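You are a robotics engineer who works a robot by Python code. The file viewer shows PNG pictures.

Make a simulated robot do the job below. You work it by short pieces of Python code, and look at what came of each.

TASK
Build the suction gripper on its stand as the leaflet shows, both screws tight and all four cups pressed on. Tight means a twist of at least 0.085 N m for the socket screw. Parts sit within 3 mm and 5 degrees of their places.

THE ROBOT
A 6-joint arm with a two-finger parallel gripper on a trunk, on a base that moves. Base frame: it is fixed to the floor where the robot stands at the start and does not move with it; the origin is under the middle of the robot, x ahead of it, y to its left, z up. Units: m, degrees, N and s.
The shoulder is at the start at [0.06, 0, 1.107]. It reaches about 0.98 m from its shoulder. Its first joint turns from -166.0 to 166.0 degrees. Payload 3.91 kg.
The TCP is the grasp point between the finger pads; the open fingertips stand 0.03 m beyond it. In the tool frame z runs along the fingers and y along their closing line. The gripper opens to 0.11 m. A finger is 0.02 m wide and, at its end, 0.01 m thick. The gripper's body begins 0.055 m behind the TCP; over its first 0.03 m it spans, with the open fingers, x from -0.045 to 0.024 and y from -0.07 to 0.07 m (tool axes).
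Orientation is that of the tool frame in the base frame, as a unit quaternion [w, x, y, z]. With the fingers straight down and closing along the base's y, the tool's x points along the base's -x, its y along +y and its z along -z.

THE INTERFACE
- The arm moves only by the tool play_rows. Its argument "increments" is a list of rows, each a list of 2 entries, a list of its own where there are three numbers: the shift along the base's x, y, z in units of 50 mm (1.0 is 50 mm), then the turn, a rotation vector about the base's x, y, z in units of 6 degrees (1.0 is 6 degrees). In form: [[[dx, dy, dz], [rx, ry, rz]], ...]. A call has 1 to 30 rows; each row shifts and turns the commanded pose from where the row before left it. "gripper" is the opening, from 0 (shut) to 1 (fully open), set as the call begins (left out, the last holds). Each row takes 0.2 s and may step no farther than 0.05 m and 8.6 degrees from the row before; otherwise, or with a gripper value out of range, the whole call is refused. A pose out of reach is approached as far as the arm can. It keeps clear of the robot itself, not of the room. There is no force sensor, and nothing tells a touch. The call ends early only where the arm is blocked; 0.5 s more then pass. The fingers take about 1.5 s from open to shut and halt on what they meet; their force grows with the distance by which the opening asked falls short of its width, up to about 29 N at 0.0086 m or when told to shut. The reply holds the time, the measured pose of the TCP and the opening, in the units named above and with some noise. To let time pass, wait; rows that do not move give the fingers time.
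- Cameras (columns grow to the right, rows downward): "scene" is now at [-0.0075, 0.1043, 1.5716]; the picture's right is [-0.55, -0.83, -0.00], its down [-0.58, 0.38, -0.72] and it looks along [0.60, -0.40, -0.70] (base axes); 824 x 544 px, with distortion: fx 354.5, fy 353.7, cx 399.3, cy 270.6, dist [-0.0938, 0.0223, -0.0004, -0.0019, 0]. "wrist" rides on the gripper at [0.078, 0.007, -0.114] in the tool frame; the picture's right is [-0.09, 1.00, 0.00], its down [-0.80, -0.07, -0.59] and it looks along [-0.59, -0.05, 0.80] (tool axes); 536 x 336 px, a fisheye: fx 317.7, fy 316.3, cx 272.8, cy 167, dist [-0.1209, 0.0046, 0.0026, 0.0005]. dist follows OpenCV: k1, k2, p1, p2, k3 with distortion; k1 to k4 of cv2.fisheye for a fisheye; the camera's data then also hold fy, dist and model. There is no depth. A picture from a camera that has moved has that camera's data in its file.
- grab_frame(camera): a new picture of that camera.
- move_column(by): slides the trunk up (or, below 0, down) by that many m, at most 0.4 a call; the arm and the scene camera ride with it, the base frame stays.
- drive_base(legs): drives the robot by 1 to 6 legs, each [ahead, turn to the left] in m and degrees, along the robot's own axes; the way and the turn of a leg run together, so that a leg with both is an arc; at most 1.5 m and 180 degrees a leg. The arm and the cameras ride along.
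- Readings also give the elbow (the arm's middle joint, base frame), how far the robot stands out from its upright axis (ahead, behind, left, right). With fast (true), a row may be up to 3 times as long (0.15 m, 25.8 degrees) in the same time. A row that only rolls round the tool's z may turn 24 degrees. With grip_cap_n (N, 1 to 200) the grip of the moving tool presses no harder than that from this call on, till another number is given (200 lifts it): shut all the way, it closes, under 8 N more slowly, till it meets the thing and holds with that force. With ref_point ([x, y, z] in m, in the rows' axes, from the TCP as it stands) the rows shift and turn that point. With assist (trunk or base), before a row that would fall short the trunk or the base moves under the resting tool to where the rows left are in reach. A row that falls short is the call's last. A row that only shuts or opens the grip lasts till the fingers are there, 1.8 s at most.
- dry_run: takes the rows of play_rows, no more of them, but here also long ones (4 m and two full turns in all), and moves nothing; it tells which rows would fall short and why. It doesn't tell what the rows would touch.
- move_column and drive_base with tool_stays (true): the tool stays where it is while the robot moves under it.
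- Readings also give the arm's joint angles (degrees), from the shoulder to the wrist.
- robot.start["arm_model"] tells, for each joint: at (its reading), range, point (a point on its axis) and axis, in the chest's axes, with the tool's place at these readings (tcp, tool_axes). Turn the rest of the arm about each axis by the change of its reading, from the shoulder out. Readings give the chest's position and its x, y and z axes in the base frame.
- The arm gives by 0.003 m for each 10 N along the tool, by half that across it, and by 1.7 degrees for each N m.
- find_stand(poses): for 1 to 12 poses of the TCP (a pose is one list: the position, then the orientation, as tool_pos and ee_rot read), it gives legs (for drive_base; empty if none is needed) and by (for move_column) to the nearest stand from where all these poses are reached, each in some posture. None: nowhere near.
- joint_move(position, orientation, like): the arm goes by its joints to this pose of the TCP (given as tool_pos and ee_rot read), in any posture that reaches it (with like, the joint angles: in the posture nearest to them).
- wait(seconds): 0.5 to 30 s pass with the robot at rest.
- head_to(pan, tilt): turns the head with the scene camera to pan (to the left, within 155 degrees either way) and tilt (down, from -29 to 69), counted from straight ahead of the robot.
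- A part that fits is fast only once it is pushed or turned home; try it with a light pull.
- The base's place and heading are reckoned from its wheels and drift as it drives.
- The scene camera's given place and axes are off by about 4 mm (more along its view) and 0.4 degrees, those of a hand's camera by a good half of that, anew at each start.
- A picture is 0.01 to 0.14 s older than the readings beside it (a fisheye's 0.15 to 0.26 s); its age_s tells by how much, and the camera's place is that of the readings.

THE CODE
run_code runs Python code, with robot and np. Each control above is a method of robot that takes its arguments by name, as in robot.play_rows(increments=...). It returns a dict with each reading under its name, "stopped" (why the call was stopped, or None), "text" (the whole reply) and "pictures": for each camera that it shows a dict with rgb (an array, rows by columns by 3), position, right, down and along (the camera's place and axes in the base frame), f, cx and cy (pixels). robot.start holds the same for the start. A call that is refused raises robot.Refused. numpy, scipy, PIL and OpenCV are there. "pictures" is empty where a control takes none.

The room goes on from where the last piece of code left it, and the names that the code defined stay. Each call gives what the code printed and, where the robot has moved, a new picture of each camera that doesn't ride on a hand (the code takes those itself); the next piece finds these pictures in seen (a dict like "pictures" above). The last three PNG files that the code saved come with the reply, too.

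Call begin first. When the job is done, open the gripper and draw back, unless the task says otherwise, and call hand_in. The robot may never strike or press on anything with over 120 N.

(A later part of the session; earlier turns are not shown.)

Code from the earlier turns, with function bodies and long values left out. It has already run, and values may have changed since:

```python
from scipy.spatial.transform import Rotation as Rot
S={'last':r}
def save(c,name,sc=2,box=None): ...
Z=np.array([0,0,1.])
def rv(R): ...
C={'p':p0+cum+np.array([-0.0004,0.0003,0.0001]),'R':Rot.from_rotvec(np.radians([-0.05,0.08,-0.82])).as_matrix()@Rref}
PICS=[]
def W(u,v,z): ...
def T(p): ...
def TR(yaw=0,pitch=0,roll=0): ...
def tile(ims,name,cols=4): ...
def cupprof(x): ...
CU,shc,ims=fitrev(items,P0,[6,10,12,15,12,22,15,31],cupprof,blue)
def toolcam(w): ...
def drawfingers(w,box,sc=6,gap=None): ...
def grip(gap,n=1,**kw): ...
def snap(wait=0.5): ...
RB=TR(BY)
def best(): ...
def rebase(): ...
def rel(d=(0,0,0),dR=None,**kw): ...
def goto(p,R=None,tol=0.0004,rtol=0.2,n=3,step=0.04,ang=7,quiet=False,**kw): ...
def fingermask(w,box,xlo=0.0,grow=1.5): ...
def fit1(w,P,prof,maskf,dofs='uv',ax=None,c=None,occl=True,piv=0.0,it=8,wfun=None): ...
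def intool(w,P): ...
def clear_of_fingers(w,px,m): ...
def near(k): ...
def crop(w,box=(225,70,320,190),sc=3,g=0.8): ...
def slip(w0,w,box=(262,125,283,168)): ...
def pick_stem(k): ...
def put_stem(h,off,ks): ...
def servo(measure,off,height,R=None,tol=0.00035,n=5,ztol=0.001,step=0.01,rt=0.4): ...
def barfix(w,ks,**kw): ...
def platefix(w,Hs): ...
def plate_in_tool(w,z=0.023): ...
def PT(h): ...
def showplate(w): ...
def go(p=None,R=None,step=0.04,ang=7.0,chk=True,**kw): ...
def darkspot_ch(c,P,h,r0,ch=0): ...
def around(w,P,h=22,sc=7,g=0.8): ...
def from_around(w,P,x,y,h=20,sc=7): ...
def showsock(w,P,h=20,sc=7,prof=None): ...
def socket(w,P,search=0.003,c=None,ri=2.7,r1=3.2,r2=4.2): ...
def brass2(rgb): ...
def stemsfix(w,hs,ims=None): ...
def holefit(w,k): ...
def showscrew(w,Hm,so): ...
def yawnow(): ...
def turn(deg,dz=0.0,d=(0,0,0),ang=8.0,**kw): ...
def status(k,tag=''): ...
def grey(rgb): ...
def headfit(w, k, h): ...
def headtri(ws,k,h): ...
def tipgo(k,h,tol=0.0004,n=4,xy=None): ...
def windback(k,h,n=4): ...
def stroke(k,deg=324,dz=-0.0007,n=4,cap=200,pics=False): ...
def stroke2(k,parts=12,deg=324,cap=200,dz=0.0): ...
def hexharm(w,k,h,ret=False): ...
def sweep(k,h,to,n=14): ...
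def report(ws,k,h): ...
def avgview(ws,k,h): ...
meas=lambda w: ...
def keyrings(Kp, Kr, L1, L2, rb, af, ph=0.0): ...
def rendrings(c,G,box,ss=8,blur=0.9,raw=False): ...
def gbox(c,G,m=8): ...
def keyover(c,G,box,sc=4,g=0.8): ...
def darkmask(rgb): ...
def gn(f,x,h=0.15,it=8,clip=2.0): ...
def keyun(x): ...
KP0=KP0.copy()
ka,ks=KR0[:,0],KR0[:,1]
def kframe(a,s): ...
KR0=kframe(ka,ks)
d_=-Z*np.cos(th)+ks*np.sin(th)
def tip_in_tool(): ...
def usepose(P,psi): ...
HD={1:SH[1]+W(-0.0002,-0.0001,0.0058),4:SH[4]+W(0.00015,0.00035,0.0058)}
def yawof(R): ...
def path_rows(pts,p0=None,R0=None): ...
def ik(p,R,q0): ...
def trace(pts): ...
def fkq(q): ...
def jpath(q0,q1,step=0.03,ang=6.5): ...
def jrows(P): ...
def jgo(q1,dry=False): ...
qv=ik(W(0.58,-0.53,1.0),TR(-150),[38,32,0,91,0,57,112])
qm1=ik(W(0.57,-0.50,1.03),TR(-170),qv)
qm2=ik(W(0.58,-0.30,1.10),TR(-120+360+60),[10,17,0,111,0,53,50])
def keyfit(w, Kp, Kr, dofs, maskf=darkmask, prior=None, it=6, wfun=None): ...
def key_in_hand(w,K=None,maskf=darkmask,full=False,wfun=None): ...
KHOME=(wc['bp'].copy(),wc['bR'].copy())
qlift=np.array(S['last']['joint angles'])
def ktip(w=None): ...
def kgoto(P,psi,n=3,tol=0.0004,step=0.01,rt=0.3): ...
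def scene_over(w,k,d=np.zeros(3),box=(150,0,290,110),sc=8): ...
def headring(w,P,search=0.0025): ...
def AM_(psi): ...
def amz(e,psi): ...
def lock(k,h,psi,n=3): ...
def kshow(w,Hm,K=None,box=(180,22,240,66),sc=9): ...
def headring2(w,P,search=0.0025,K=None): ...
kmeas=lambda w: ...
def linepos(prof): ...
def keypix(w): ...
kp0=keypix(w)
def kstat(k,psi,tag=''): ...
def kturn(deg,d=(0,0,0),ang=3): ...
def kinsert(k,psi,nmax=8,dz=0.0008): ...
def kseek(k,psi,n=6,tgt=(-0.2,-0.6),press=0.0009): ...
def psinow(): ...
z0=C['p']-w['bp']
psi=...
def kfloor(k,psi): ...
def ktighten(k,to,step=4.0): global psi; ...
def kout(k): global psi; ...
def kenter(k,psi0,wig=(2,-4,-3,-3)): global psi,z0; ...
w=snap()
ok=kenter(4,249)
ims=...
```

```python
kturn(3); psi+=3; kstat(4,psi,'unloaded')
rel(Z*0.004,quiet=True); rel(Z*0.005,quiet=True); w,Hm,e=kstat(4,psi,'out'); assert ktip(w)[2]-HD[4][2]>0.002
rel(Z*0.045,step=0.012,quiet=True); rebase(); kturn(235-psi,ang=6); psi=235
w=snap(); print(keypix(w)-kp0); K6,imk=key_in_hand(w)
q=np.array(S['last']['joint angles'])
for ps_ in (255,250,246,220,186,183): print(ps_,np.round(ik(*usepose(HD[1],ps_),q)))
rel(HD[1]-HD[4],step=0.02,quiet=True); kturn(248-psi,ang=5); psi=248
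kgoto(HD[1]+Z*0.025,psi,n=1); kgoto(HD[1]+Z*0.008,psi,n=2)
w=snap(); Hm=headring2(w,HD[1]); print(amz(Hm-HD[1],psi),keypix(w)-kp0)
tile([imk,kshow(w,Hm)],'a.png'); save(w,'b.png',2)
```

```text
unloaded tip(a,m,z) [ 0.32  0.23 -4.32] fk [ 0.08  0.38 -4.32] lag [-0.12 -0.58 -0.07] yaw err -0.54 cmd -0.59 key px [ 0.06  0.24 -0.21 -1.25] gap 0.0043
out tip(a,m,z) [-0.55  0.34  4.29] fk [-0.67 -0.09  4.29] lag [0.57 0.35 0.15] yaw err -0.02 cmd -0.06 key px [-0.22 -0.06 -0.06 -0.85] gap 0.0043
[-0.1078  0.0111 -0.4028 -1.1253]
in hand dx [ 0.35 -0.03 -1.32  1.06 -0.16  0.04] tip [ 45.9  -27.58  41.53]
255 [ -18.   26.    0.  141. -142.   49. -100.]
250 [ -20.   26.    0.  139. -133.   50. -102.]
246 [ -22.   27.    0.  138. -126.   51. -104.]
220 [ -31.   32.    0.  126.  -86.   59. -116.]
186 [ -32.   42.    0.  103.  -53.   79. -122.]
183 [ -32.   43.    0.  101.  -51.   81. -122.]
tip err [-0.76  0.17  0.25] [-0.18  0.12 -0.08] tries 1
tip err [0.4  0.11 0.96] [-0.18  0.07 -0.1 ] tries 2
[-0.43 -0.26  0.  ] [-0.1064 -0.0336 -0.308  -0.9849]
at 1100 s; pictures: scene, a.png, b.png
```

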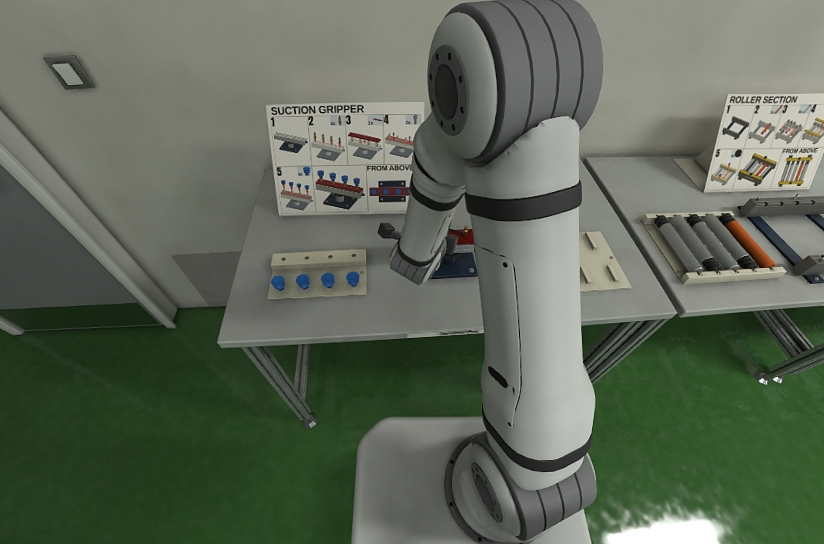

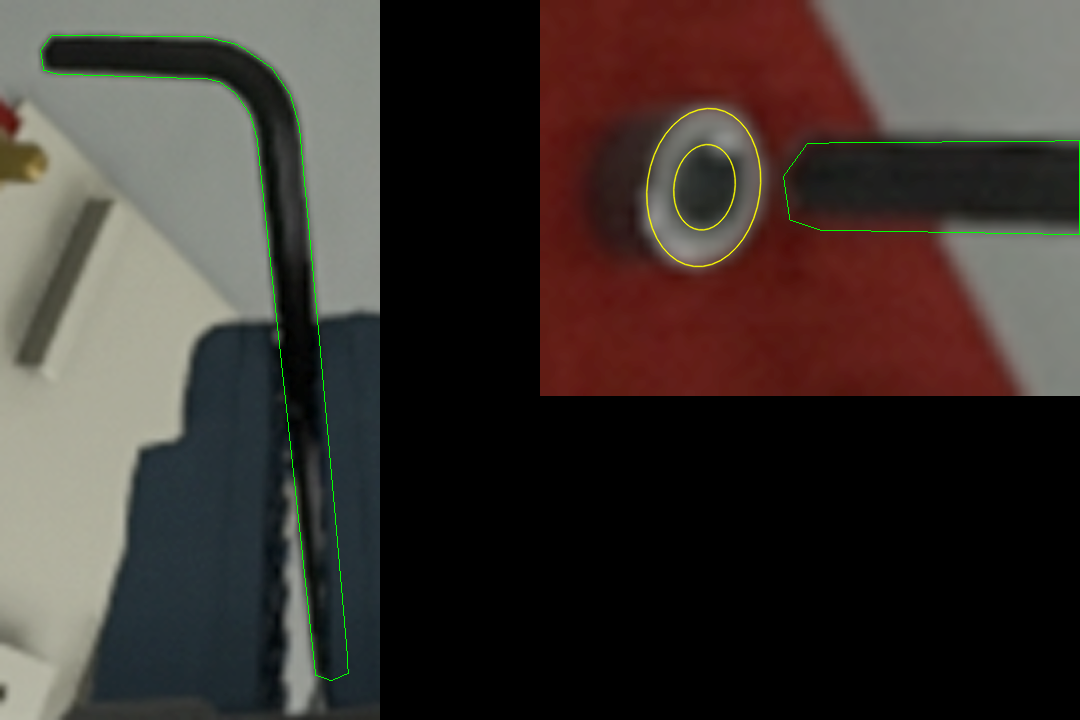

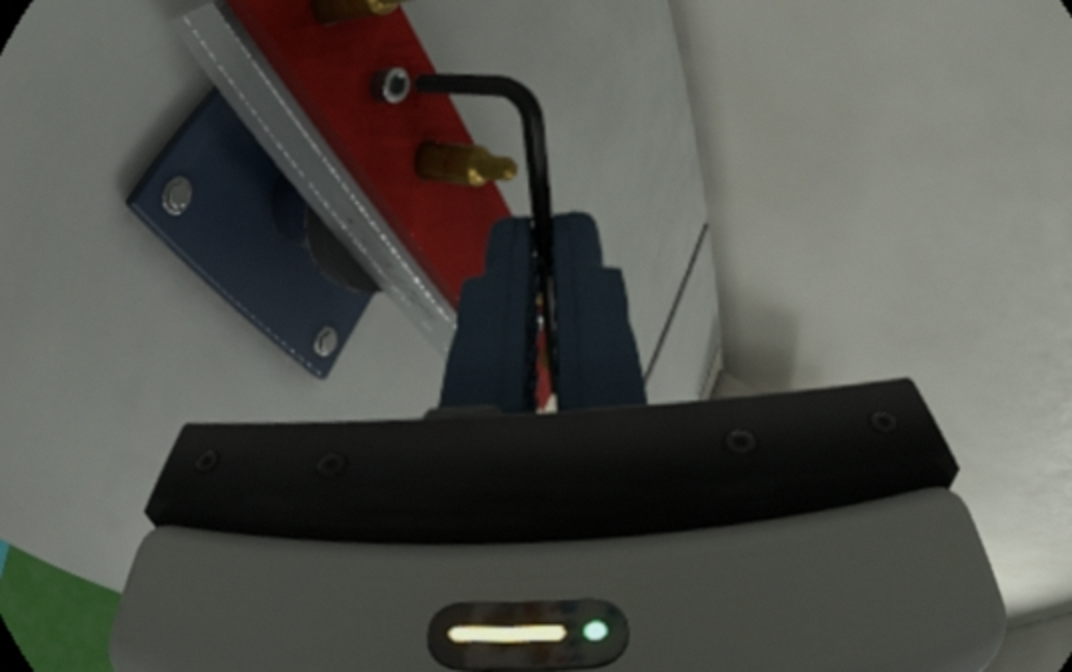

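```python
KT={'p':K6['p'],'R':K6['R']}; w=snap(); kp0=keypix(w)
ok=kenter(1,250,wig=(2,2,-6,-3,-3)); print(ok,psi)
if ok:
    kfloor(1,psi); rel(Z*0.0004,quiet=True); psi_in=psi; ims,hit=ktighten(1,184); tile(ims,'a.png',6); save(PICS[-1],'b.png',2)
```

```text
servo 0 err [-0.08  0.76  6.27] rot [-0.25 -1.24  0.98]
  servo 1 err [-0.78  0.41  1.9 ] rot [ 0.25 -0.81  0.47]
  servo 2 err [-0.29 -0.06 -0.09] rot [-0.24 -0.29 -0.05]
 tip(a,m,z) [ 0.23 -0.6   0.7 ] fk [-0.4  -0.59  0.7 ] lag [ 0.07 -0.18 -0.1 ] yaw err -0.02 cmd -0.26 key px [0.01 0.01 0.06 0.11] gap 0.0043
 tip(a,m,z) [ 0.22 -0.76 -0.59] fk [-0.54 -0.8  -0.59] lag [0.13 0.12 0.34] yaw err 0.0 cmd -0.24 key px [-0.    0.04  0.07  0.05] gap 0.0043
 tip(a,m,z) [ 0.17 -0.85 -0.59] fk [-0.55 -0.8  -0.59] lag [ 0.03  0.24 -0.46] yaw err 0.0 cmd -0.24 key px [-0.    0.07  0.07  0.14] gap 0.0043
 tip(a,m,z) [-0.57 -0.75 -0.63] fk [-0.75 -0.68 -0.63] lag [ 0.18  0.15 -1.17] yaw err -0.16 cmd -0.4 key px [0.05 0.02 0.08 0.14] gap 0.0043
 tip(a,m,z) [ 0.09 -0.66 -1.2 ] fk [-0.97 -0.38 -1.2 ] lag [ 0.58 -0.21 -0.75] yaw err -0.17 cmd -0.41 key px [ 0.27  0.11 -0.04 -0.06] gap 0.0043
 tip(a,m,z) [ 0.29 -1.27 -1.7 ] fk [-0.57 -0.42 -1.7 ] lag [ 0.2  -0.15 -1.03] yaw err -0.26 cmd -0.5 key px [ 0.33  0.26 -0.09 -0.09] gap 0.0043
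 tip(a,m,z) [ 0.47 -1.19 -1.95] fk [-0.28 -0.92 -1.95] lag [-0.34  0.48 -1.02] yaw err -0.38 cmd -0.62 key px [ 0.46  0.31 -0.13 -0.29] gap 0.0043
252 tip(a,m,z) [ 0.05 -0.24 -3.84] fk [-0.71  0.01 -3.84] lag [ 0.21 -0.11  0.56] yaw err -0.31 cmd -0.54 key px [ 0.22  0.16 -0.27 -0.34] gap 0.0043
True 252
floor tip(a,m,z) [ 0.24 -0.58 -4.07] fk [-1.1   0.16 -4.07] lag [ 0.34 -0.23  0.32] yaw err -0.17 cmd -0.41 key px [ 0.3   0.1  -0.25 -0.4 ] gap 0.0043
floor tip(a,m,z) [ 0.17 -0.46 -4.07] fk [-1.1   0.16 -4.07] lag [ 0.34 -0.23 -0.38] yaw err -0.18 cmd -0.41 key px [ 0.3   0.21 -0.26 -0.38] gap 0.0043
floor tip(a,m,z) [ 0.18 -0.28 -3.82] fk [-0.68 -0.31 -3.82] lag [-0.1   0.17 -1.27] yaw err -0.21 cmd -0.45 key px [ 0.37  0.18 -0.26 -0.39] gap 0.0043
248 tip(a,m,z) [ 0.25 -0.34 -3.8 ] fk [-0.81 -0.56 -3.8 ] lag [-0.12  0.77 -0.87] yaw err -0.02 cmd -0.26 key px [ 0.4  -1.22 -0.23 -0.29] gap 0.0043
mean yaw lag, m lag [-0.26  0.77] hit True
at 1115 s; pictures: scene, a.png, b.png
```

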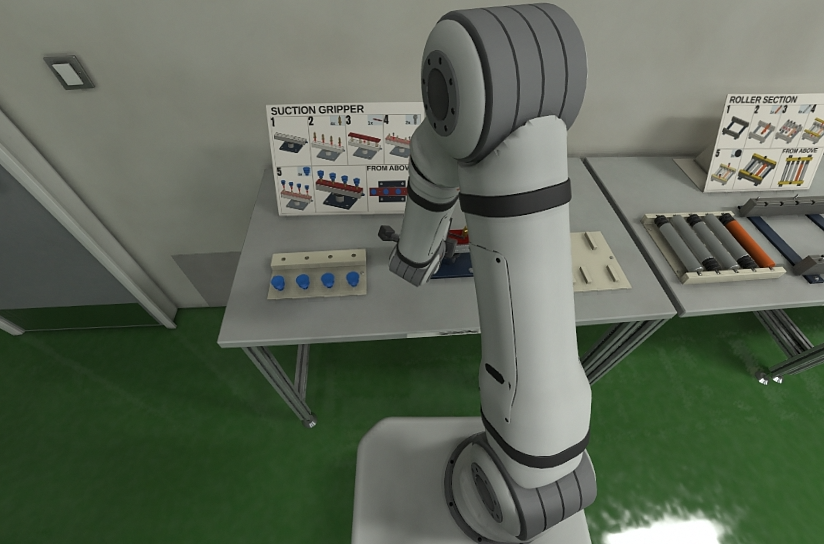

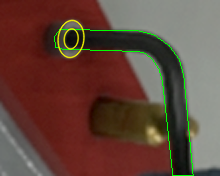

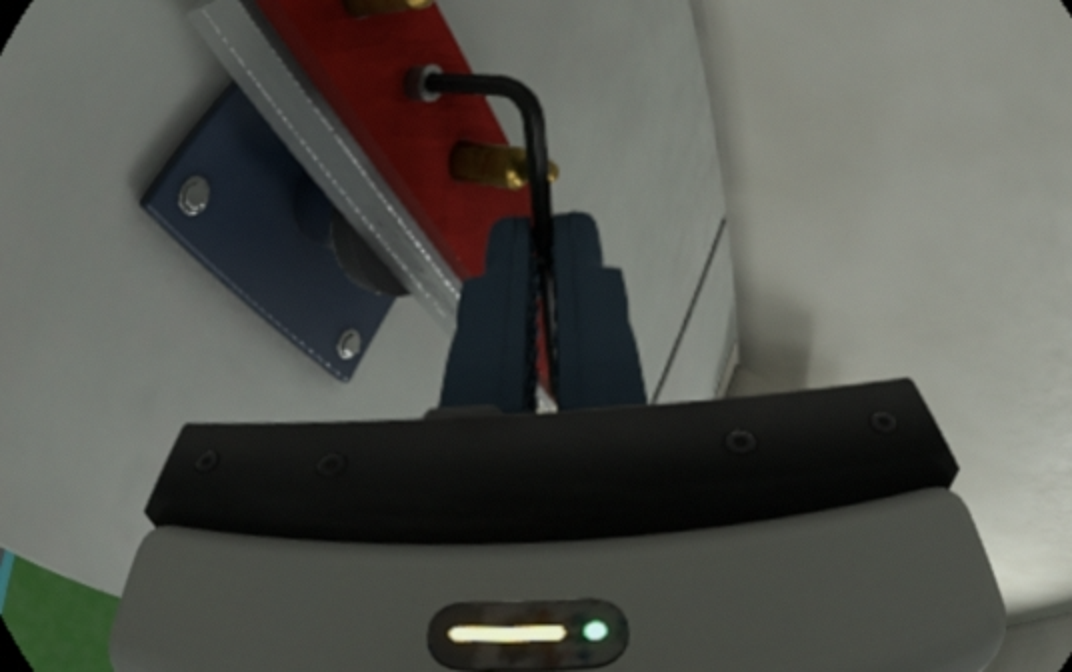

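```python
def ktighten(k,to,step=4.0,lim=1.9):
    global psi
    ims=[]; w=snap(); y0=rv(w['bR']@C['R'].T)[2]; log=[]; hit=False
    while psi>to+0.1:
        d=min(step,psi-to); kturn(-d); psi-=d; w,Hm,e=kstat(k,psi,str(round(psi)))
        ims.append(kshow(w,Hm,box=(180,22,290,110),sc=2)); y=rv(w['bR']@C['R'].T)[2]; log.append((y,amz(C['p']-w['bp']-z0,psi)[1]))
        if y-y0>0.7 or e[2]>-0.002 or log[-1][1]>lim: hit=True; break
    print('mean yaw lag, m lag',np.round(np.mean(log,0),2),'hit',hit); return ims,hit
ims,hit=ktighten(1,184); tile(ims,'a.png',6); save(PICS[-1],'b.png',2)
```

```text
244 tip(a,m,z) [ 0.39 -1.   -4.02] fk [-0.38 -0.74 -4.02] lag [-0.29  0.86 -0.81] yaw err 0.1 cmd -0.14 key px [ 0.37  0.07 -0.14 -0.34] gap 0.0043
240 tip(a,m,z) [ 0.34 -1.27 -4.  ] fk [-0.56 -0.64 -4.  ] lag [-0.05  0.63 -0.78] yaw err -0.08 cmd -0.32 key px [ 0.5   0.28 -0.07  0.08] gap 0.0043
236 tip(a,m,z) [ 0.36 -1.45 -4.18] fk [-0.36 -1.08 -4.18] lag [-0.09  0.88 -0.6 ] yaw err -0.2 cmd -0.44 key px [ 0.24  0.11 -0.19  0.16] gap 0.0043
232 tip(a,m,z) [ 0.21 -0.96 -3.83] fk [-0.91 -0.6  -3.83] lag [ 0.49  0.48 -0.98] yaw err -0.14 cmd -0.38 key px [ 0.06  0.01 -0.33 -0.06] gap 0.0043
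228 tip(a,m,z) [ 0.41 -1.36 -4.46] fk [-0.42 -0.49 -4.46] lag [ 0.17  0.75 -0.66] yaw err -0.13 cmd -0.37 key px [-2.78 -0.27 -0.28 -0.07] gap 0.0043
224 tip(a,m,z) [ 0.05 -0.33 -3.67] fk [-0.8  -0.46 -3.67] lag [ 0.26  0.57 -1.01] yaw err -0.07 cmd -0.31 key px [-3.03 -0.15 -0.41 -0.07] gap 0.0043
220 tip(a,m,z) [ 0.23 -0.81 -4.09] fk [-1.04  0.09 -4.09] lag [ 0.34  0.11 -0.43] yaw err -0.08 cmd -0.32 key px [-2.8   0.04 -0.64 -0.04] gap 0.0043
216 tip(a,m,z) [ 0.08 -0.56 -3.87] fk [-0.59 -0.31 -3.87] lag [ 0.16  0.75 -0.98] yaw err 0.14 cmd -0.1 key px [-0.15  0.07 -0.88 -0.11] gap 0.0043
212 tip(a,m,z) [-0.17 -0.56 -3.65] fk [-0.75 -0.21 -3.65] lag [ 0.19  0.52 -0.96] yaw err 0.12 cmd -0.11 key px [ 0.01  0.16 -0.77  0.1 ] gap 0.0043
208 tip(a,m,z) [ 0.04 -1.18 -4.48] fk [-0.37 -0.61 -4.48] lag [-0.26  0.87  0.03] yaw err 0.14 cmd -0.09 key px [ 0.21  0.18 -0.9  -0.02] gap 0.0043
204 tip(a,m,z) [-0.18 -0.48 -3.9 ] fk [-0.71 -0.28 -3.9 ] lag [ 0.29  0.54 -0.69] yaw err -0.01 cmd -0.25 key px [ 0.26  0.13  1.12 -0.13] gap 0.0043
200 tip(a,m,z) [-0.06 -1.29 -4.33] fk [-0.3  -0.63 -4.33] lag [-0.3   1.27 -0.21] yaw err 0.34 cmd 0.1 key px [ 0.18  0.06  1.29 -0.13] gap 0.0043
196 tip(a,m,z) [-0.21 -2.62 -3.66] fk [-0.61 -0.14 -3.66] lag [ 0.22  0.69 -1.  ] yaw err 0.07 cmd -0.17 key px [-0.02  0.06  0.33 -0.04] gap 0.0043
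192 tip(a,m,z) [-0.11 -0.83 -4.11] fk [-0.02 -0.3  -4.11] lag [-0.31  1.05 -0.65] yaw err 0.25 cmd 0.01 key px [ 0.19  0.2   1.7  -0.05] gap 0.0043
188 tip(a,m,z) [-0.15 -0.09 -3.71] fk [-0.11 -0.38 -3.71] lag [-0.23  0.67 -0.75] yaw err -0.14 cmd -0.38 key px [ 0.23  0.21  0.34 -0.07] gap 0.0043
184 tip(a,m,z) [ 0.15 -0.48 -4.23] fk [-0.29  0.19 -4.23] lag [ 0.12  0.38 -0.48] yaw err 0.23 cmd -0.0 key px [ 0.31  0.29  0.78 -0.19] gap 0.0043
mean yaw lag, m lag [-0.21  0.69] hit False
at 1136 s; pictures: scene, a.png, b.png
```

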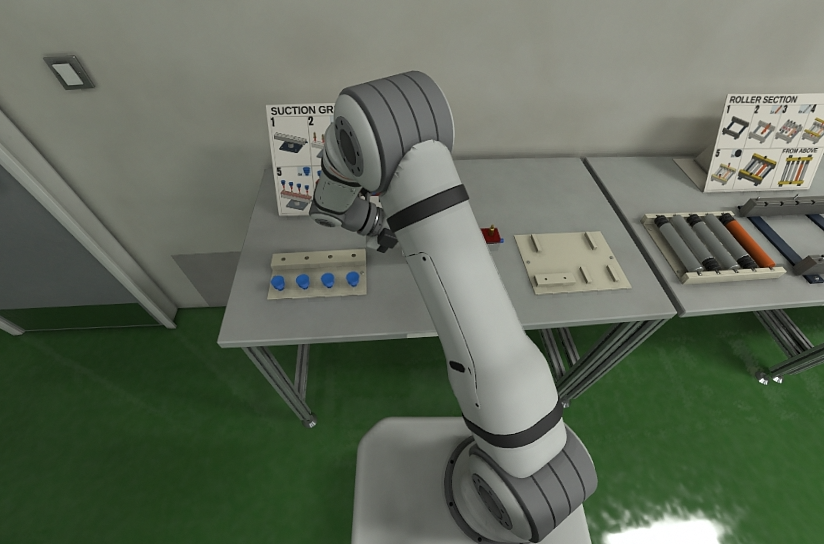

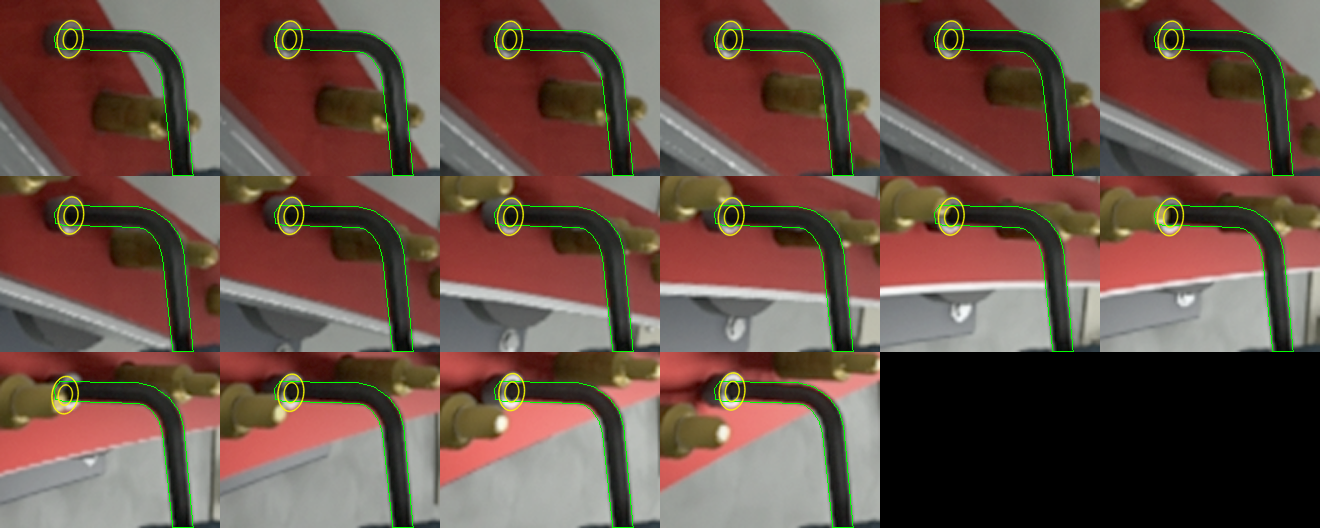

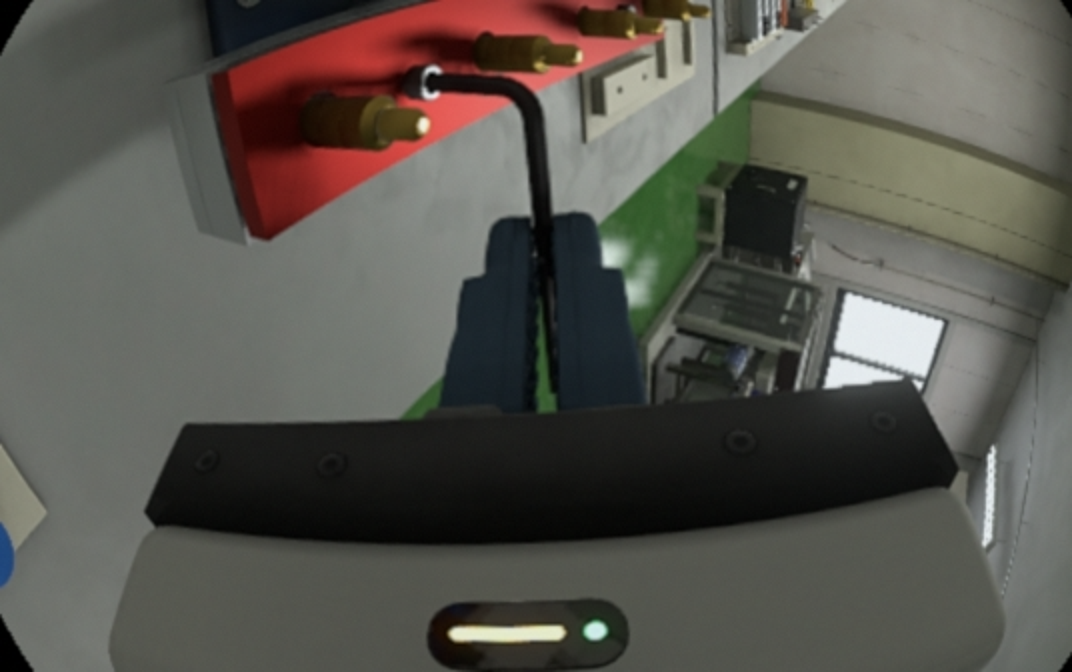

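```python
kturn(3); psi+=3; kstat(1,psi,'unloaded')
rel(Z*0.004,quiet=True); rel(Z*0.005,quiet=True); w,Hm,e=kstat(1,psi,'out'); assert ktip(w)[2]-HD[1][2]>0.002
rel(Z*0.002,quiet=True)
ok=kenter(1,250,wig=(2,-4,-3,-3)); print(ok,psi)
if ok:
    kfloor(1,psi); rel(Z*0.0004,quiet=True); ims,hit=ktighten(1,190); tile(ims,'a.png',6)
```

```text
unloaded tip(a,m,z) [ 0.19 -0.15 -4.66] fk [ 0.02  0.43 -4.66] lag [-0.3  -0.    0.08] yaw err 0.04 cmd -0.2 key px [ 0.46  0.42 -0.15 -0.41] gap 0.0043
out tip(a,m,z) [-0.42  1.72  4.32] fk [-1.05  1.04  4.32] lag [ 0.88 -0.19 -0.22] yaw err 0.2 cmd -0.04 key px [-0.06  0.03 -0.06 -0.36] gap 0.0043
  servo 0 err [-1.13  0.46  4.01] rot [ 0.1  -0.06  0.13]
  servo 1 err [-0.92 -0.6   0.54] rot [ 0.11 -0.06  0.04]
  servo 2 err [0.16 0.59 0.4 ] rot [ 0.1  -0.09  0.14]
  servo 3 err [0.12 0.56 0.41] rot [ 0.09 -0.08  0.13]
  servo 4 err [ 0.58 -0.65 -0.4 ] rot [0.06 0.   0.11]
 tip(a,m,z) [ 0.24 -0.56  1.74] fk [-0.12 -0.96  1.74] lag [-0.12  0.45 -1.39] yaw err 0.11 cmd -0.13 key px [ 0.02  0.17 -0.28 -0.51] gap 0.0043
 tip(a,m,z) [-0.17 -0.47  0.72] fk [-0.39  0.68  0.72] lag [ 0.08 -1.17 -0.51] yaw err 0.03 cmd -0.21 key px [ 0.03  0.02 -0.26 -0.5 ] gap 0.0043
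 tip(a,m,z) [-0.42 -0.24  0.67] fk [-0.95  0.06  0.67] lag [ 0.68 -0.61 -1.2 ] yaw err 0.08 cmd -0.16 key px [ 0.04  0.02 -0.24 -0.53] gap 0.0043
 tip(a,m,z) [ 0.33 -0.71 -0.03] fk [-0.42 -0.44 -0.03] lag [ 0.36 -0.19 -0.83] yaw err 0.1 cmd -0.14 key px [ 0.03  0.06 -0.24 -0.46] gap 0.0043
 tip(a,m,z) [ 0.41 -1.1  -0.56] fk [-0.65 -0.5  -0.56] lag [ 0.41 -0.02 -0.95] yaw err 0.14 cmd -0.1 key px [ 0.03  0.04 -0.24 -0.42] gap 0.0043
 tip(a,m,z) [-0.11 -0.38 -0.23] fk [-1.08 -0.99 -0.23] lag [ 0.59  0.73 -1.77] yaw err 0.14 cmd -0.1 key px [ 0.02  0.02 -0.2  -0.36] gap 0.0043
 tip(a,m,z) [-0.1  -0.39 -0.23] fk [-1.07 -1.   -0.23] lag [ 0.64  0.68 -1.5 ] yaw err 0.14 cmd -0.1 key px [ 0.03  0.01 -0.22 -0.39] gap 0.0043
252 tip(a,m,z) [-0.02 -0.49 -0.9 ] fk [-0.81 -0.33 -0.9 ] lag [ 0.43  0.04 -0.88] yaw err 0.12 cmd -0.11 key px [ 0.04  0.08 -0.22 -0.33] gap 0.0043
248 tip(a,m,z) [-0.26 -0.39 -0.96] fk [-1.2  -0.33 -0.96] lag [ 0.95 -0.5  -0.7 ] yaw err -0.16 cmd -0.4 key px [ 0.13  0.2  -0.26 -0.35] gap 0.0043
245 tip(a,m,z) [ 0.02 -0.77 -1.24] fk [-0.57 -0.38 -1.24] lag [ 0.2  -0.11 -0.49] yaw err 0.22 cmd -0.02 key px [ 0.11  0.04 -0.26 -0.37] gap 0.0043
242 tip(a,m,z) [-0.24 -0.34 -0.7 ] fk [-0.86 -0.24 -0.7 ] lag [ 0.43 -0.29 -0.97] yaw err 0.27 cmd 0.03 key px [ 0.1   0.01 -0.25 -0.48] gap 0.0043
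False 242
at 1157 s; pictures: scene
```

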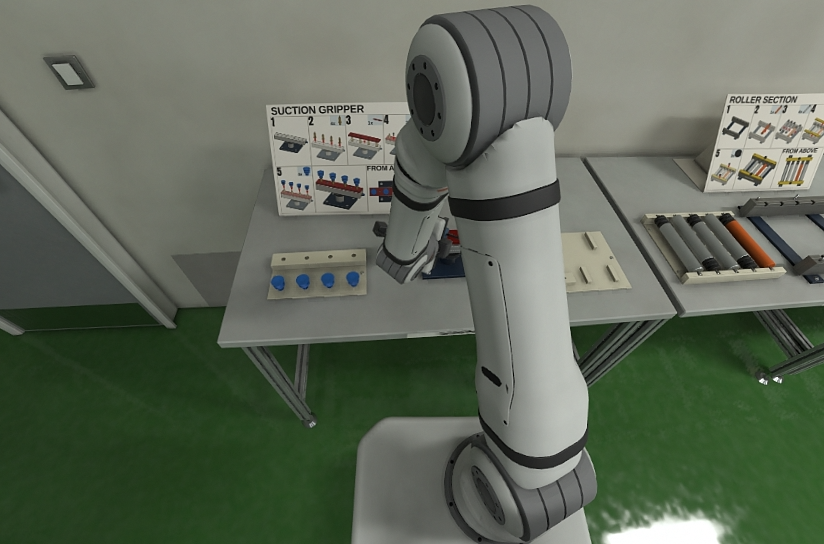

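```python
z0=z0+Z*-0.0007
kturn(5); psi+=5; w,Hm,e=kstat(1,psi,str(psi))
ims,w,e=kseek(1,psi,n=3,press=0.0013,tgt=(0.1,-0.6))
for d in (2,2,2,-3,-3,-3):
    if e[2]<-0.0026: break
    kturn(d); psi+=d; w,Hm,e=kstat(1,psi,str(psi))
ok=e[2]<-0.0023; print(ok,psi)
if ok:
    kfloor(1,psi); rel(Z*0.0004,quiet=True); ims,hit=ktighten(1,190); tile(ims,'a.png',6)
```

```text
247 tip(a,m,z) [-0.32 -0.28 -0.86] fk [-0.72 -0.43 -0.86] lag [ 0.47 -0.25 -0.18] yaw err -0.05 cmd -0.29 key px [ 0.31  0.39 -0.4  -0.51] gap 0.0043
 tip(a,m,z) [-0.14 -0.14 -0.88] fk [-0.7  -0.44 -0.88] lag [ 0.67 -0.4  -0.97] yaw err -0.05 cmd -0.29 key px [ 0.31  0.41 -0.43 -0.51] gap 0.0043
 tip(a,m,z) [ 0.13 -0.35 -1.2 ] fk [-0.62 -0.58 -1.2 ] lag [ 0.51 -0.58 -0.74] yaw err -0.01 cmd -0.25 key px [ 0.31  0.39 -0.44 -0.52] gap 0.0043
 tip(a,m,z) [ 0.32 -1.27 -1.68] fk [-0.42 -0.96 -1.68] lag [ 0.36 -0.29 -0.9 ] yaw err -0.04 cmd -0.28 key px [ 0.31  0.47 -0.15 -0.34] gap 0.0043
249 tip(a,m,z) [ 0.15 -0.71 -2.69] fk [-0.46 -0.9  -2.69] lag [ 0.44 -0.2   0.03] yaw err 0.04 cmd -0.2 key px [ 0.13  0.34 -0.1  -0.16] gap 0.0043
True 249
floor tip(a,m,z) [ 0.34 -1.06 -3.37] fk [-0.83 -1.04 -3.37] lag [ 0.79  0.02 -0.02] yaw err 0.06 cmd -0.17 key px [ 0.1   0.39 -0.08 -0.03] gap 0.0043
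floor tip(a,m,z) [ 0.26 -0.92 -3.65] fk [-0.76 -1.07 -3.65] lag [ 0.68  0.04 -0.39] yaw err 0.08 cmd -0.15 key px [ 0.06 -0.21 -0.03  0.08] gap 0.0043
floor tip(a,m,z) [ 0.34 -1.46 -4.03] fk [-0.65 -0.97 -4.03] lag [ 0.46 -0.16 -0.55] yaw err 0.06 cmd -0.18 key px [ 0.2  -0.21 -0.04  0.11] gap 0.0043
floor tip(a,m,z) [ 0.51 -1.38 -4.18] fk [-0.5  -1.21 -4.18] lag [ 0.29 -0.15 -0.96] yaw err -0.05 cmd -0.29 key px [ 0.37 -0.27 -0.15 -0.26] gap 0.0043
245 tip(a,m,z) [ 0.49 -1.15 -4.06] fk [ 0.05 -1.16 -4.06] lag [-0.22 -0.15 -0.82] yaw err -0.08 cmd -0.32 key px [ 0.38  0.06 -0.26 -0.3 ] gap 0.0043
241 tip(a,m,z) [ 0.28 -1.25 -3.75] fk [-0.89 -1.29 -3.75] lag [ 0.66 -0.09 -1.12] yaw err -0.01 cmd -0.25 key px [ 0.2  -0.02 -0.01  0.11] gap 0.0043
237 tip(a,m,z) [ 0.18 -0.99 -3.59] fk [-0.73 -1.11 -3.59] lag [ 0.53 -0.09 -1.43] yaw err 0.03 cmd -0.21 key px [ 0.08 -0.14  0.    0.11] gap 0.0043
233 tip(a,m,z) [ 0.39 -1.96 -4.16] fk [-0.37 -1.14 -4.16] lag [ 0.19 -0.26 -0.85] yaw err -0.01 cmd -0.25 key px [-0.44 -0.19 -0.01  0.15] gap 0.0043
229 tip(a,m,z) [ 0.34 -2.07 -4.19] fk [-0.52 -0.92 -4.19] lag [ 0.16 -0.13 -0.87] yaw err 0.31 cmd 0.07 key px [-0.67 -0.42 -0.01  0.23] gap 0.0043
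225 tip(a,m,z) [ 0.03 -1.36 -3.55] fk [-0.96 -1.21 -3.55] lag [ 0.47 -0.   -1.36] yaw err -0.02 cmd -0.26 key px [-3.62 -0.8   0.07  0.33] gap 0.0043
221 tip(a,m,z) [-0.01 -1.29 -3.4 ] fk [-0.94 -1.44 -3.4 ] lag [ 0.28  0.38 -1.47] yaw err 0.25 cmd 0.01 key px [-3.68 -0.37 -0.2   0.44] gap 0.0043
217 tip(a,m,z) [ 0.11 -1.73 -3.76] fk [-0.39 -1.24 -3.76] lag [-0.17  0.24 -1.29] yaw err 0.13 cmd -0.11 key px [-3.21 -0.36 -0.28  0.43] gap 0.0043
213 tip(a,m,z) [ 0.12 -1.86 -4.04] fk [-0.46 -1.88 -4.04] lag [-0.2   0.69 -0.84] yaw err 0.01 cmd -0.23 key px [-0.83 -0.29 -0.28  0.51] gap 0.0043
209 tip(a,m,z) [-0.13 -1.85 -4.31] fk [-0.3  -1.95 -4.31] lag [-0.25  0.93 -0.81] yaw err 0.02 cmd -0.22 key px [-0.6  -0.24 -0.33  0.44] gap 0.0043
205 tip(a,m,z) [-0.22 -1.53 -4.08] fk [-0.58 -1.47 -4.08] lag [-0.2   0.7  -0.97] yaw err 0.18 cmd -0.06 key px [-0.57 -0.31 -0.56  0.52] gap 0.0043
201 tip(a,m,z) [-0.26 -1.9  -4.15] fk [-0.23 -1.68 -4.15] lag [-0.49  1.05 -1.04] yaw err 0.35 cmd 0.11 key px [-0.69 -0.37  2.4   0.33] gap 0.0043
197 tip(a,m,z) [-0.23 -1.58 -3.98] fk [-0.73 -1.63 -3.98] lag [-0.16  1.02 -1.07] yaw err 0.43 cmd 0.19 key px [-0.53 -0.28  0.8   0.31] gap 0.0043
193 tip(a,m,z) [ 0.01 -2.37 -4.11] fk [-0.61 -1.48 -4.11] lag [-0.09  0.69 -1.06] yaw err 0.25 cmd 0.01 key px [-0.58 -0.16  0.9   0.16] gap 0.0043
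190 tip(a,m,z) [ 0.01 -1.6  -4.24] fk [-0.14 -1.32 -4.24] lag [-0.55  0.69 -1.02] yaw err 0.26 cmd 0.02 key px [-0.53 -0.22  1.75  0.51] gap 0.0043
mean yaw lag, m lag [-0.1   0.38] hit False
at 1186 s; pictures: scene, a.png
```

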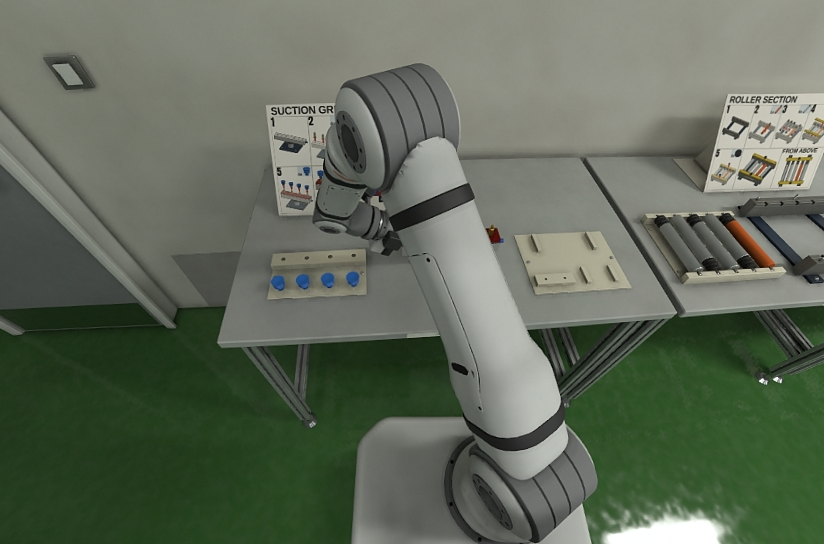

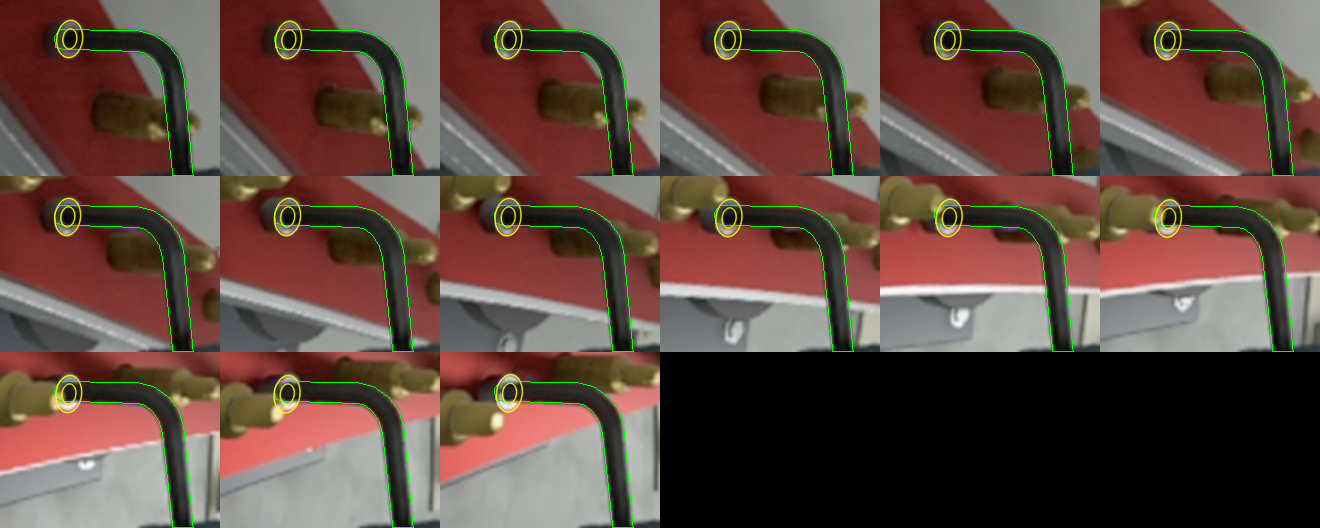

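```python
kturn(3); psi+=3; kstat(1,psi,'unloaded')
rel(Z*0.004,quiet=True); rel(Z*0.005,quiet=True); w,Hm,e=kstat(1,psi,'out'); assert ktip(w)[2]-HD[1][2]>0.002
rel(Z*0.05,step=0.012,quiet=True); rebase(); kturn(235-psi,ang=6); psi=235
rel(HD[4]-HD[1],step=0.02,quiet=True)
w=snap(); print(keypix(w)-kp0,S['last']['joint angles']); K7,imk=key_in_hand(w)
jgo(qm2); jgo(qm1); jgo(qlift)
w=snap(); K8,imk2=key_in_hand(w); tile([imk,imk2],'a.png'); save(w,'b.png',2)
```

```text
unloaded tip(a,m,z) [ 0.19 -1.19 -4.54] fk [ 0.36 -1.46 -4.54] lag [-1.32  0.57 -0.33] yaw err -0.0 cmd -0.24 key px [ 0.18  0.22  1.87 -0.21] gap 0.0043
out tip(a,m,z) [-0.22 -0.41  3.35] fk [-0.76 -0.33  3.35] lag [-0.08 -0.16  0.46] yaw err 0.19 cmd -0.05 key px [-0.17 -0.1   0.74  0.13] gap 0.0043
[-0.0525  0.0312  0.0285 -0.2516] [-7.3, 17.7, 0.0, 137.6, -121.5, 43.3, -115.5]
in hand dx [ 0.14  0.06  0.16  1.25 -0.09 -0.1 ] tip [ 46.33 -27.64  40.36]
rows 50 lowest TCP 1.05
q [14.2, 13.8, 0.0, 111.0, 0.0, 54.9, 45.2] want [ 14.2  14.    0.  110.8   0.   55.2  45. ]
rows 19 lowest TCP 1.03
q [35.5, 28.9, 0.0, 99.9, -0.2, 51.2, 133.8] want [ 35.6  28.9   0.  100.    0.   51.1 133.7]
rows 17 lowest TCP 0.921
q [46.4, 38.6, 0.0, 110.7, 68.0, 24.4, 157.8] want [ 46.3  38.5   0.  110.4  66.4  24.8 159.4]
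in hand dx [-0.    0.02  0.87  1.22  0.03  0.11] tip [ 46.23 -27.77  40.24]
at 1214 s; pictures: scene, a.png, b.png
```

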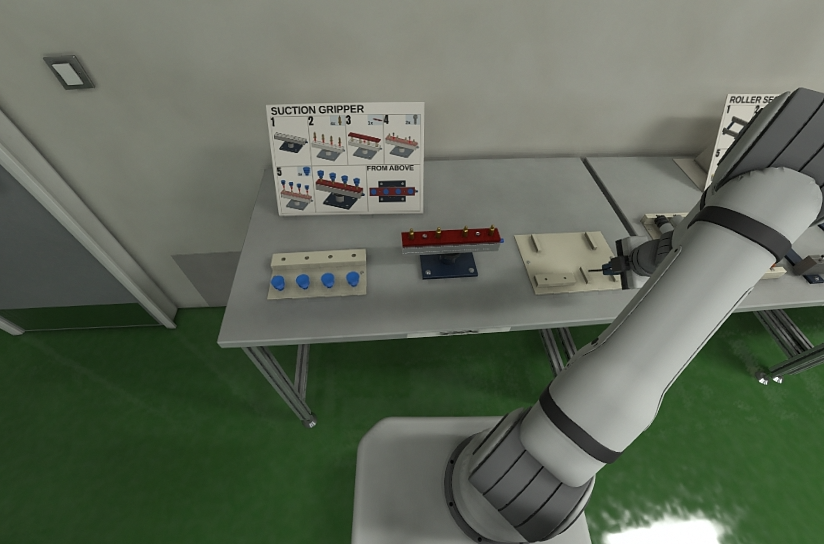

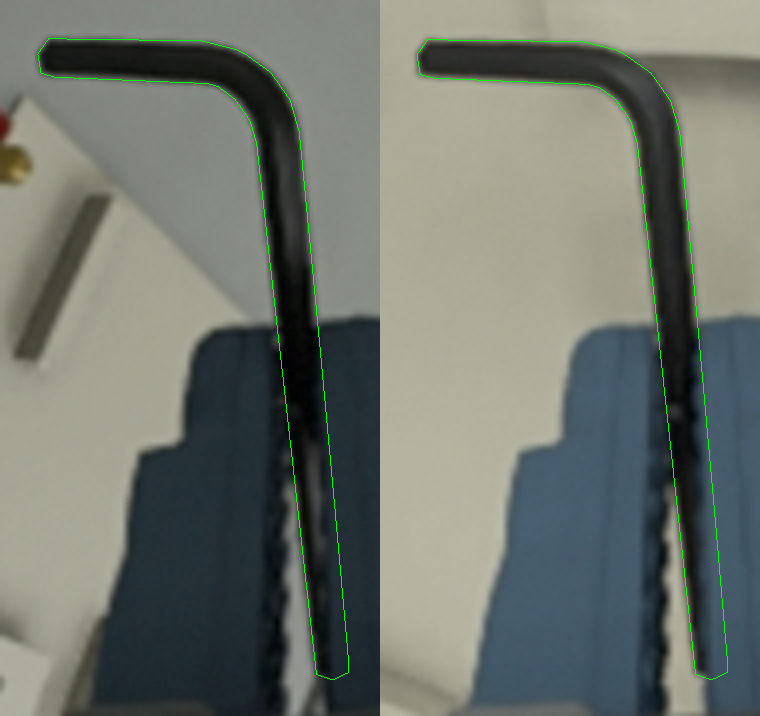

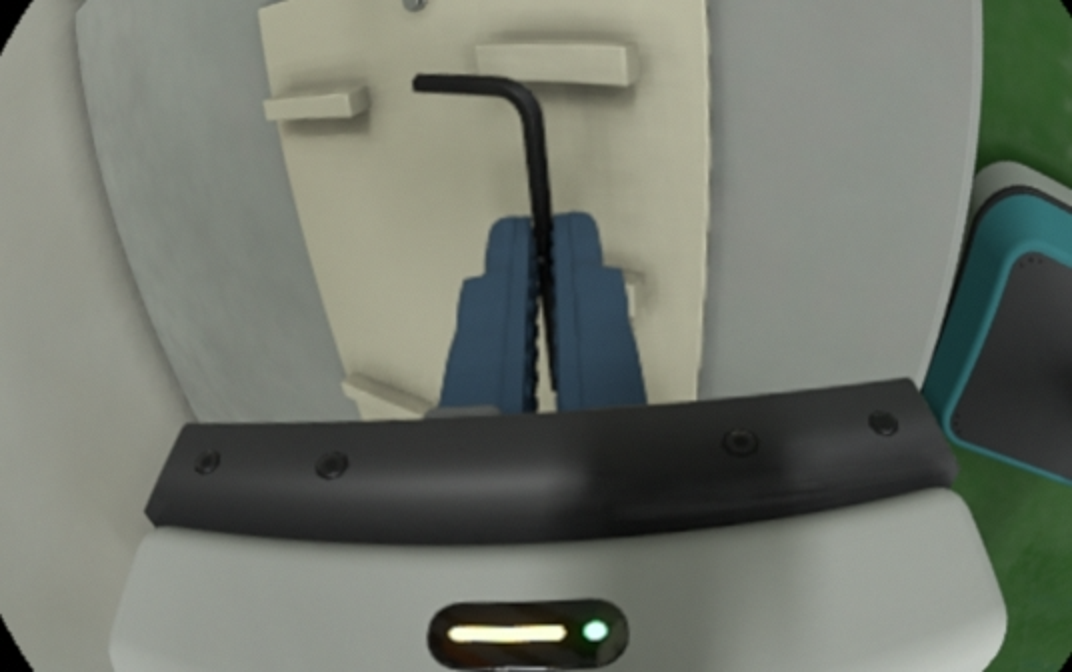

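```python
Kf={'p':(K7['p']+K8['p'])/2,'R':Rot.from_matrix([K7['R'],K8['R']]).mean().as_matrix()}
Rh=KR0@Kf['R'].T; ph=KP0-Rh@Kf['p']; print(T(ph-KHOME[0])*1000,rv(Rh@KHOME[1].T))
goto(ph+Z*0.012,Rh,n=2,step=0.008); goto(ph+Z*0.004,Rh,n=3,step=0.004,tol=0.0005); wa=snap()
goto(ph+Z*0.0003,Rh,n=2,step=0.003,tol=0.0005); wb=snap()
print(grip(0.0095)); wc=snap()
rel(-d_*0.012+Z*0.0005,step=0.004,quiet=True); rel(-d_*0.03,step=0.01,quiet=True); w=snap()
p_,R_,x,im=keyfit(w,KP0,KR0,[('t',ks),('t',ka),('r',Z,KP0)]); print('key off its old place',x)
tile([crop(x_,(190,10,320,190),3) for x_ in (wa,wb,wc,w)],'a.png')
```

```text
[-0.1369 -0.5696  0.6461] [ 2.2718 -0.9217  1.2639]
t 1215.9 at [ 582.8 -543.3  899.8] err [0.4 0.4 0. ] [ 0.16 -0.02  0.19] tries 2 cmd-off [-0.9 -1.2 -0.4] gap 0.0043
t 1217.7 at [ 582.5 -543.7  892.3] err [ 0.1 -0.1  0.6] [-0.37 -0.03 -0.33] tries 3 cmd-off [-1.5 -0.5 -1. ] gap 0.0043
t 1219.2 at [ 581.6 -543.1  888.6] err [-0.8  0.5  0.5] [ 0.16 -0.01  0.1 ] tries 2 cmd-off [ 0.2 -1.6 -1.2] gap 0.0043
0.0087
key off its old place [-0.5719  0.9746 -0.3993]
at 1224 s; pictures: scene, a.png
```

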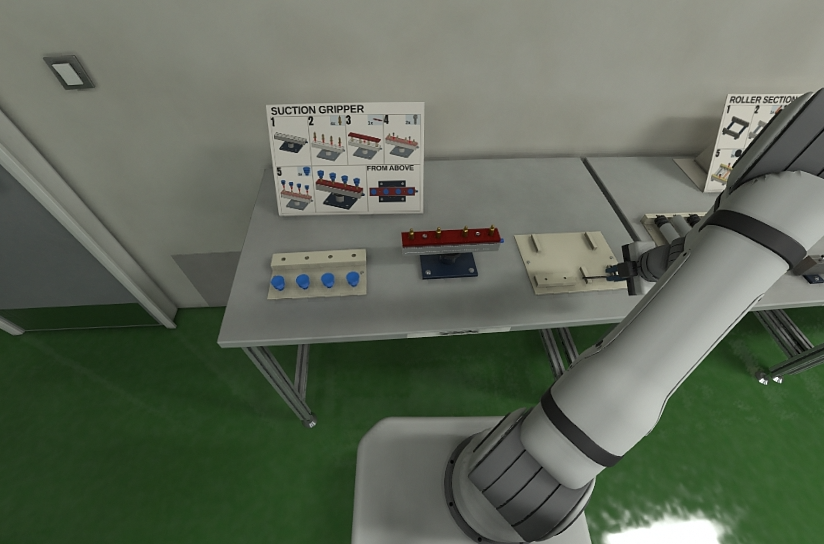

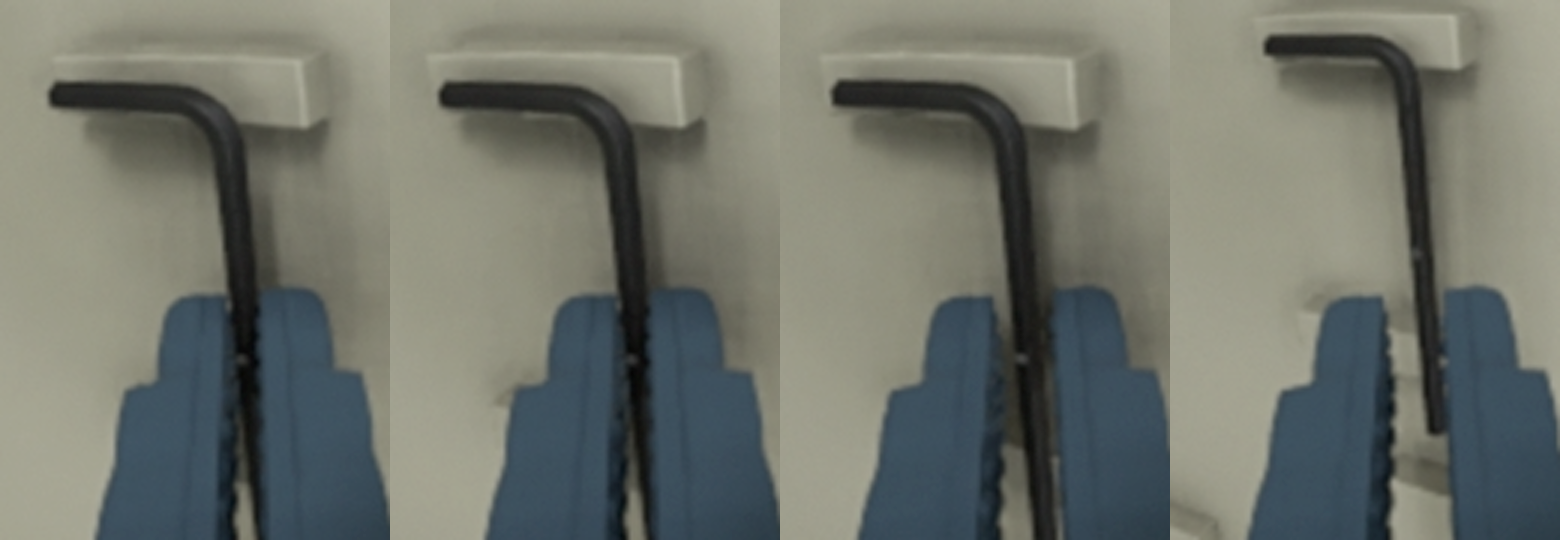

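```python
jgo(qv); go(W(0.58,-0.40,1.06),TR(-80)); go(W(0.58,-0.1,1.06),RB); rebase()
CPROF=cupprof(shc); print(grip(0.046))
def blue2(rgb):
    f=rgb.astype(np.float32); ch=(f[...,2]-f[...,0])/(f[...,0]+f[...,2]+10)
    return np.clip((ch-0.0)/(0.55),0,1)
def cupfit(w,P,dofs='uv',**kw):
    def wf(b): return fingermask(w,b,xlo=-0.01,grow=2.0)|INCUP(w,P,b)
    return fit1(w,P,CPROF,blue2,dofs,**kw)
CZ=0.0455   # neck bottom in tool z: fingertips 15 mm under the lip
k=0; G=CU[k]+Z*CZ
goto([G[0],G[1],1.045],n=1,tol=0.005,quiet=True); goto(G+Z*0.04,n=2,step=0.02)
w=snap(); P,a,im1,e=fit1(w,CU[k],CPROF,blue2); print(T(P-CU[k])*1000,e)
goto(P+Z*CZ,n=1,step=0.012)
w,Pm,e=servo(lambda w:fit1(w,CU[k],CPROF,blue2)[0],np.array([0,0,CZ]),0,tol=0.0006,n=4)
P,a,im2,e=fit1(w,CU[k],CPROF,blue2); print(T(P-CU[k])*1000,intool(w,P),e)
tile([im1,im2],'a.png'); save(w,'b.png',2)
```

```text
rows 20 lowest TCP 0.925
q [37.3, 34.7, 0.0, 95.2, -0.2, 50.5, 112.2] want [ 37.4  34.4   0.   95.8   0.   49.8 111.8]
t 1230.8 cmd(uvz mm) [ 580. -400. 1060.] err [-1.6  1.2  0.5] rerr [ 0.2  -0.12 -0.04] gap 0.0087
t 1233.8 cmd(uvz mm) [ 580. -100. 1060.] err [-2.1  0.4 -2.2] rerr [-0.13  0.09 -0.  ] gap 0.0087
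0.0458
t 1238.3 at [590.3  76.5 937.9] err [ 2.  -0.9 -0.8] [ 0.08 -0.26  0.03] tries 2 cmd-off [-1.4 -0.5 -2.2] gap 0.0458
[ 0.4495 -0.0846  0.    ] 0.017550166696310043
t 1239.9 at [588.5  78.9 898.4] err [-0.3  1.5 -0.3] [ 0.01 -0.17 -0.48] tries 1 cmd-off [-0.9 -1.8 -1.9] gap 0.0458
  servo 0 err [-0.69  0.82  0.09] rot [ 0.02 -0.19 -0.43]
  servo 1 err [-0.62 -0.15 -0.2 ] rot [0.05 0.37 0.07]
  servo 2 err [-0.29 -0.12  0.27] rot [0.04 0.35 0.07]
[0.2077 0.715  0.    ] [-0.2936  0.1042 45.7637] 0.02847549505531788
at 1242 s; pictures: scene, a.png, b.png
```

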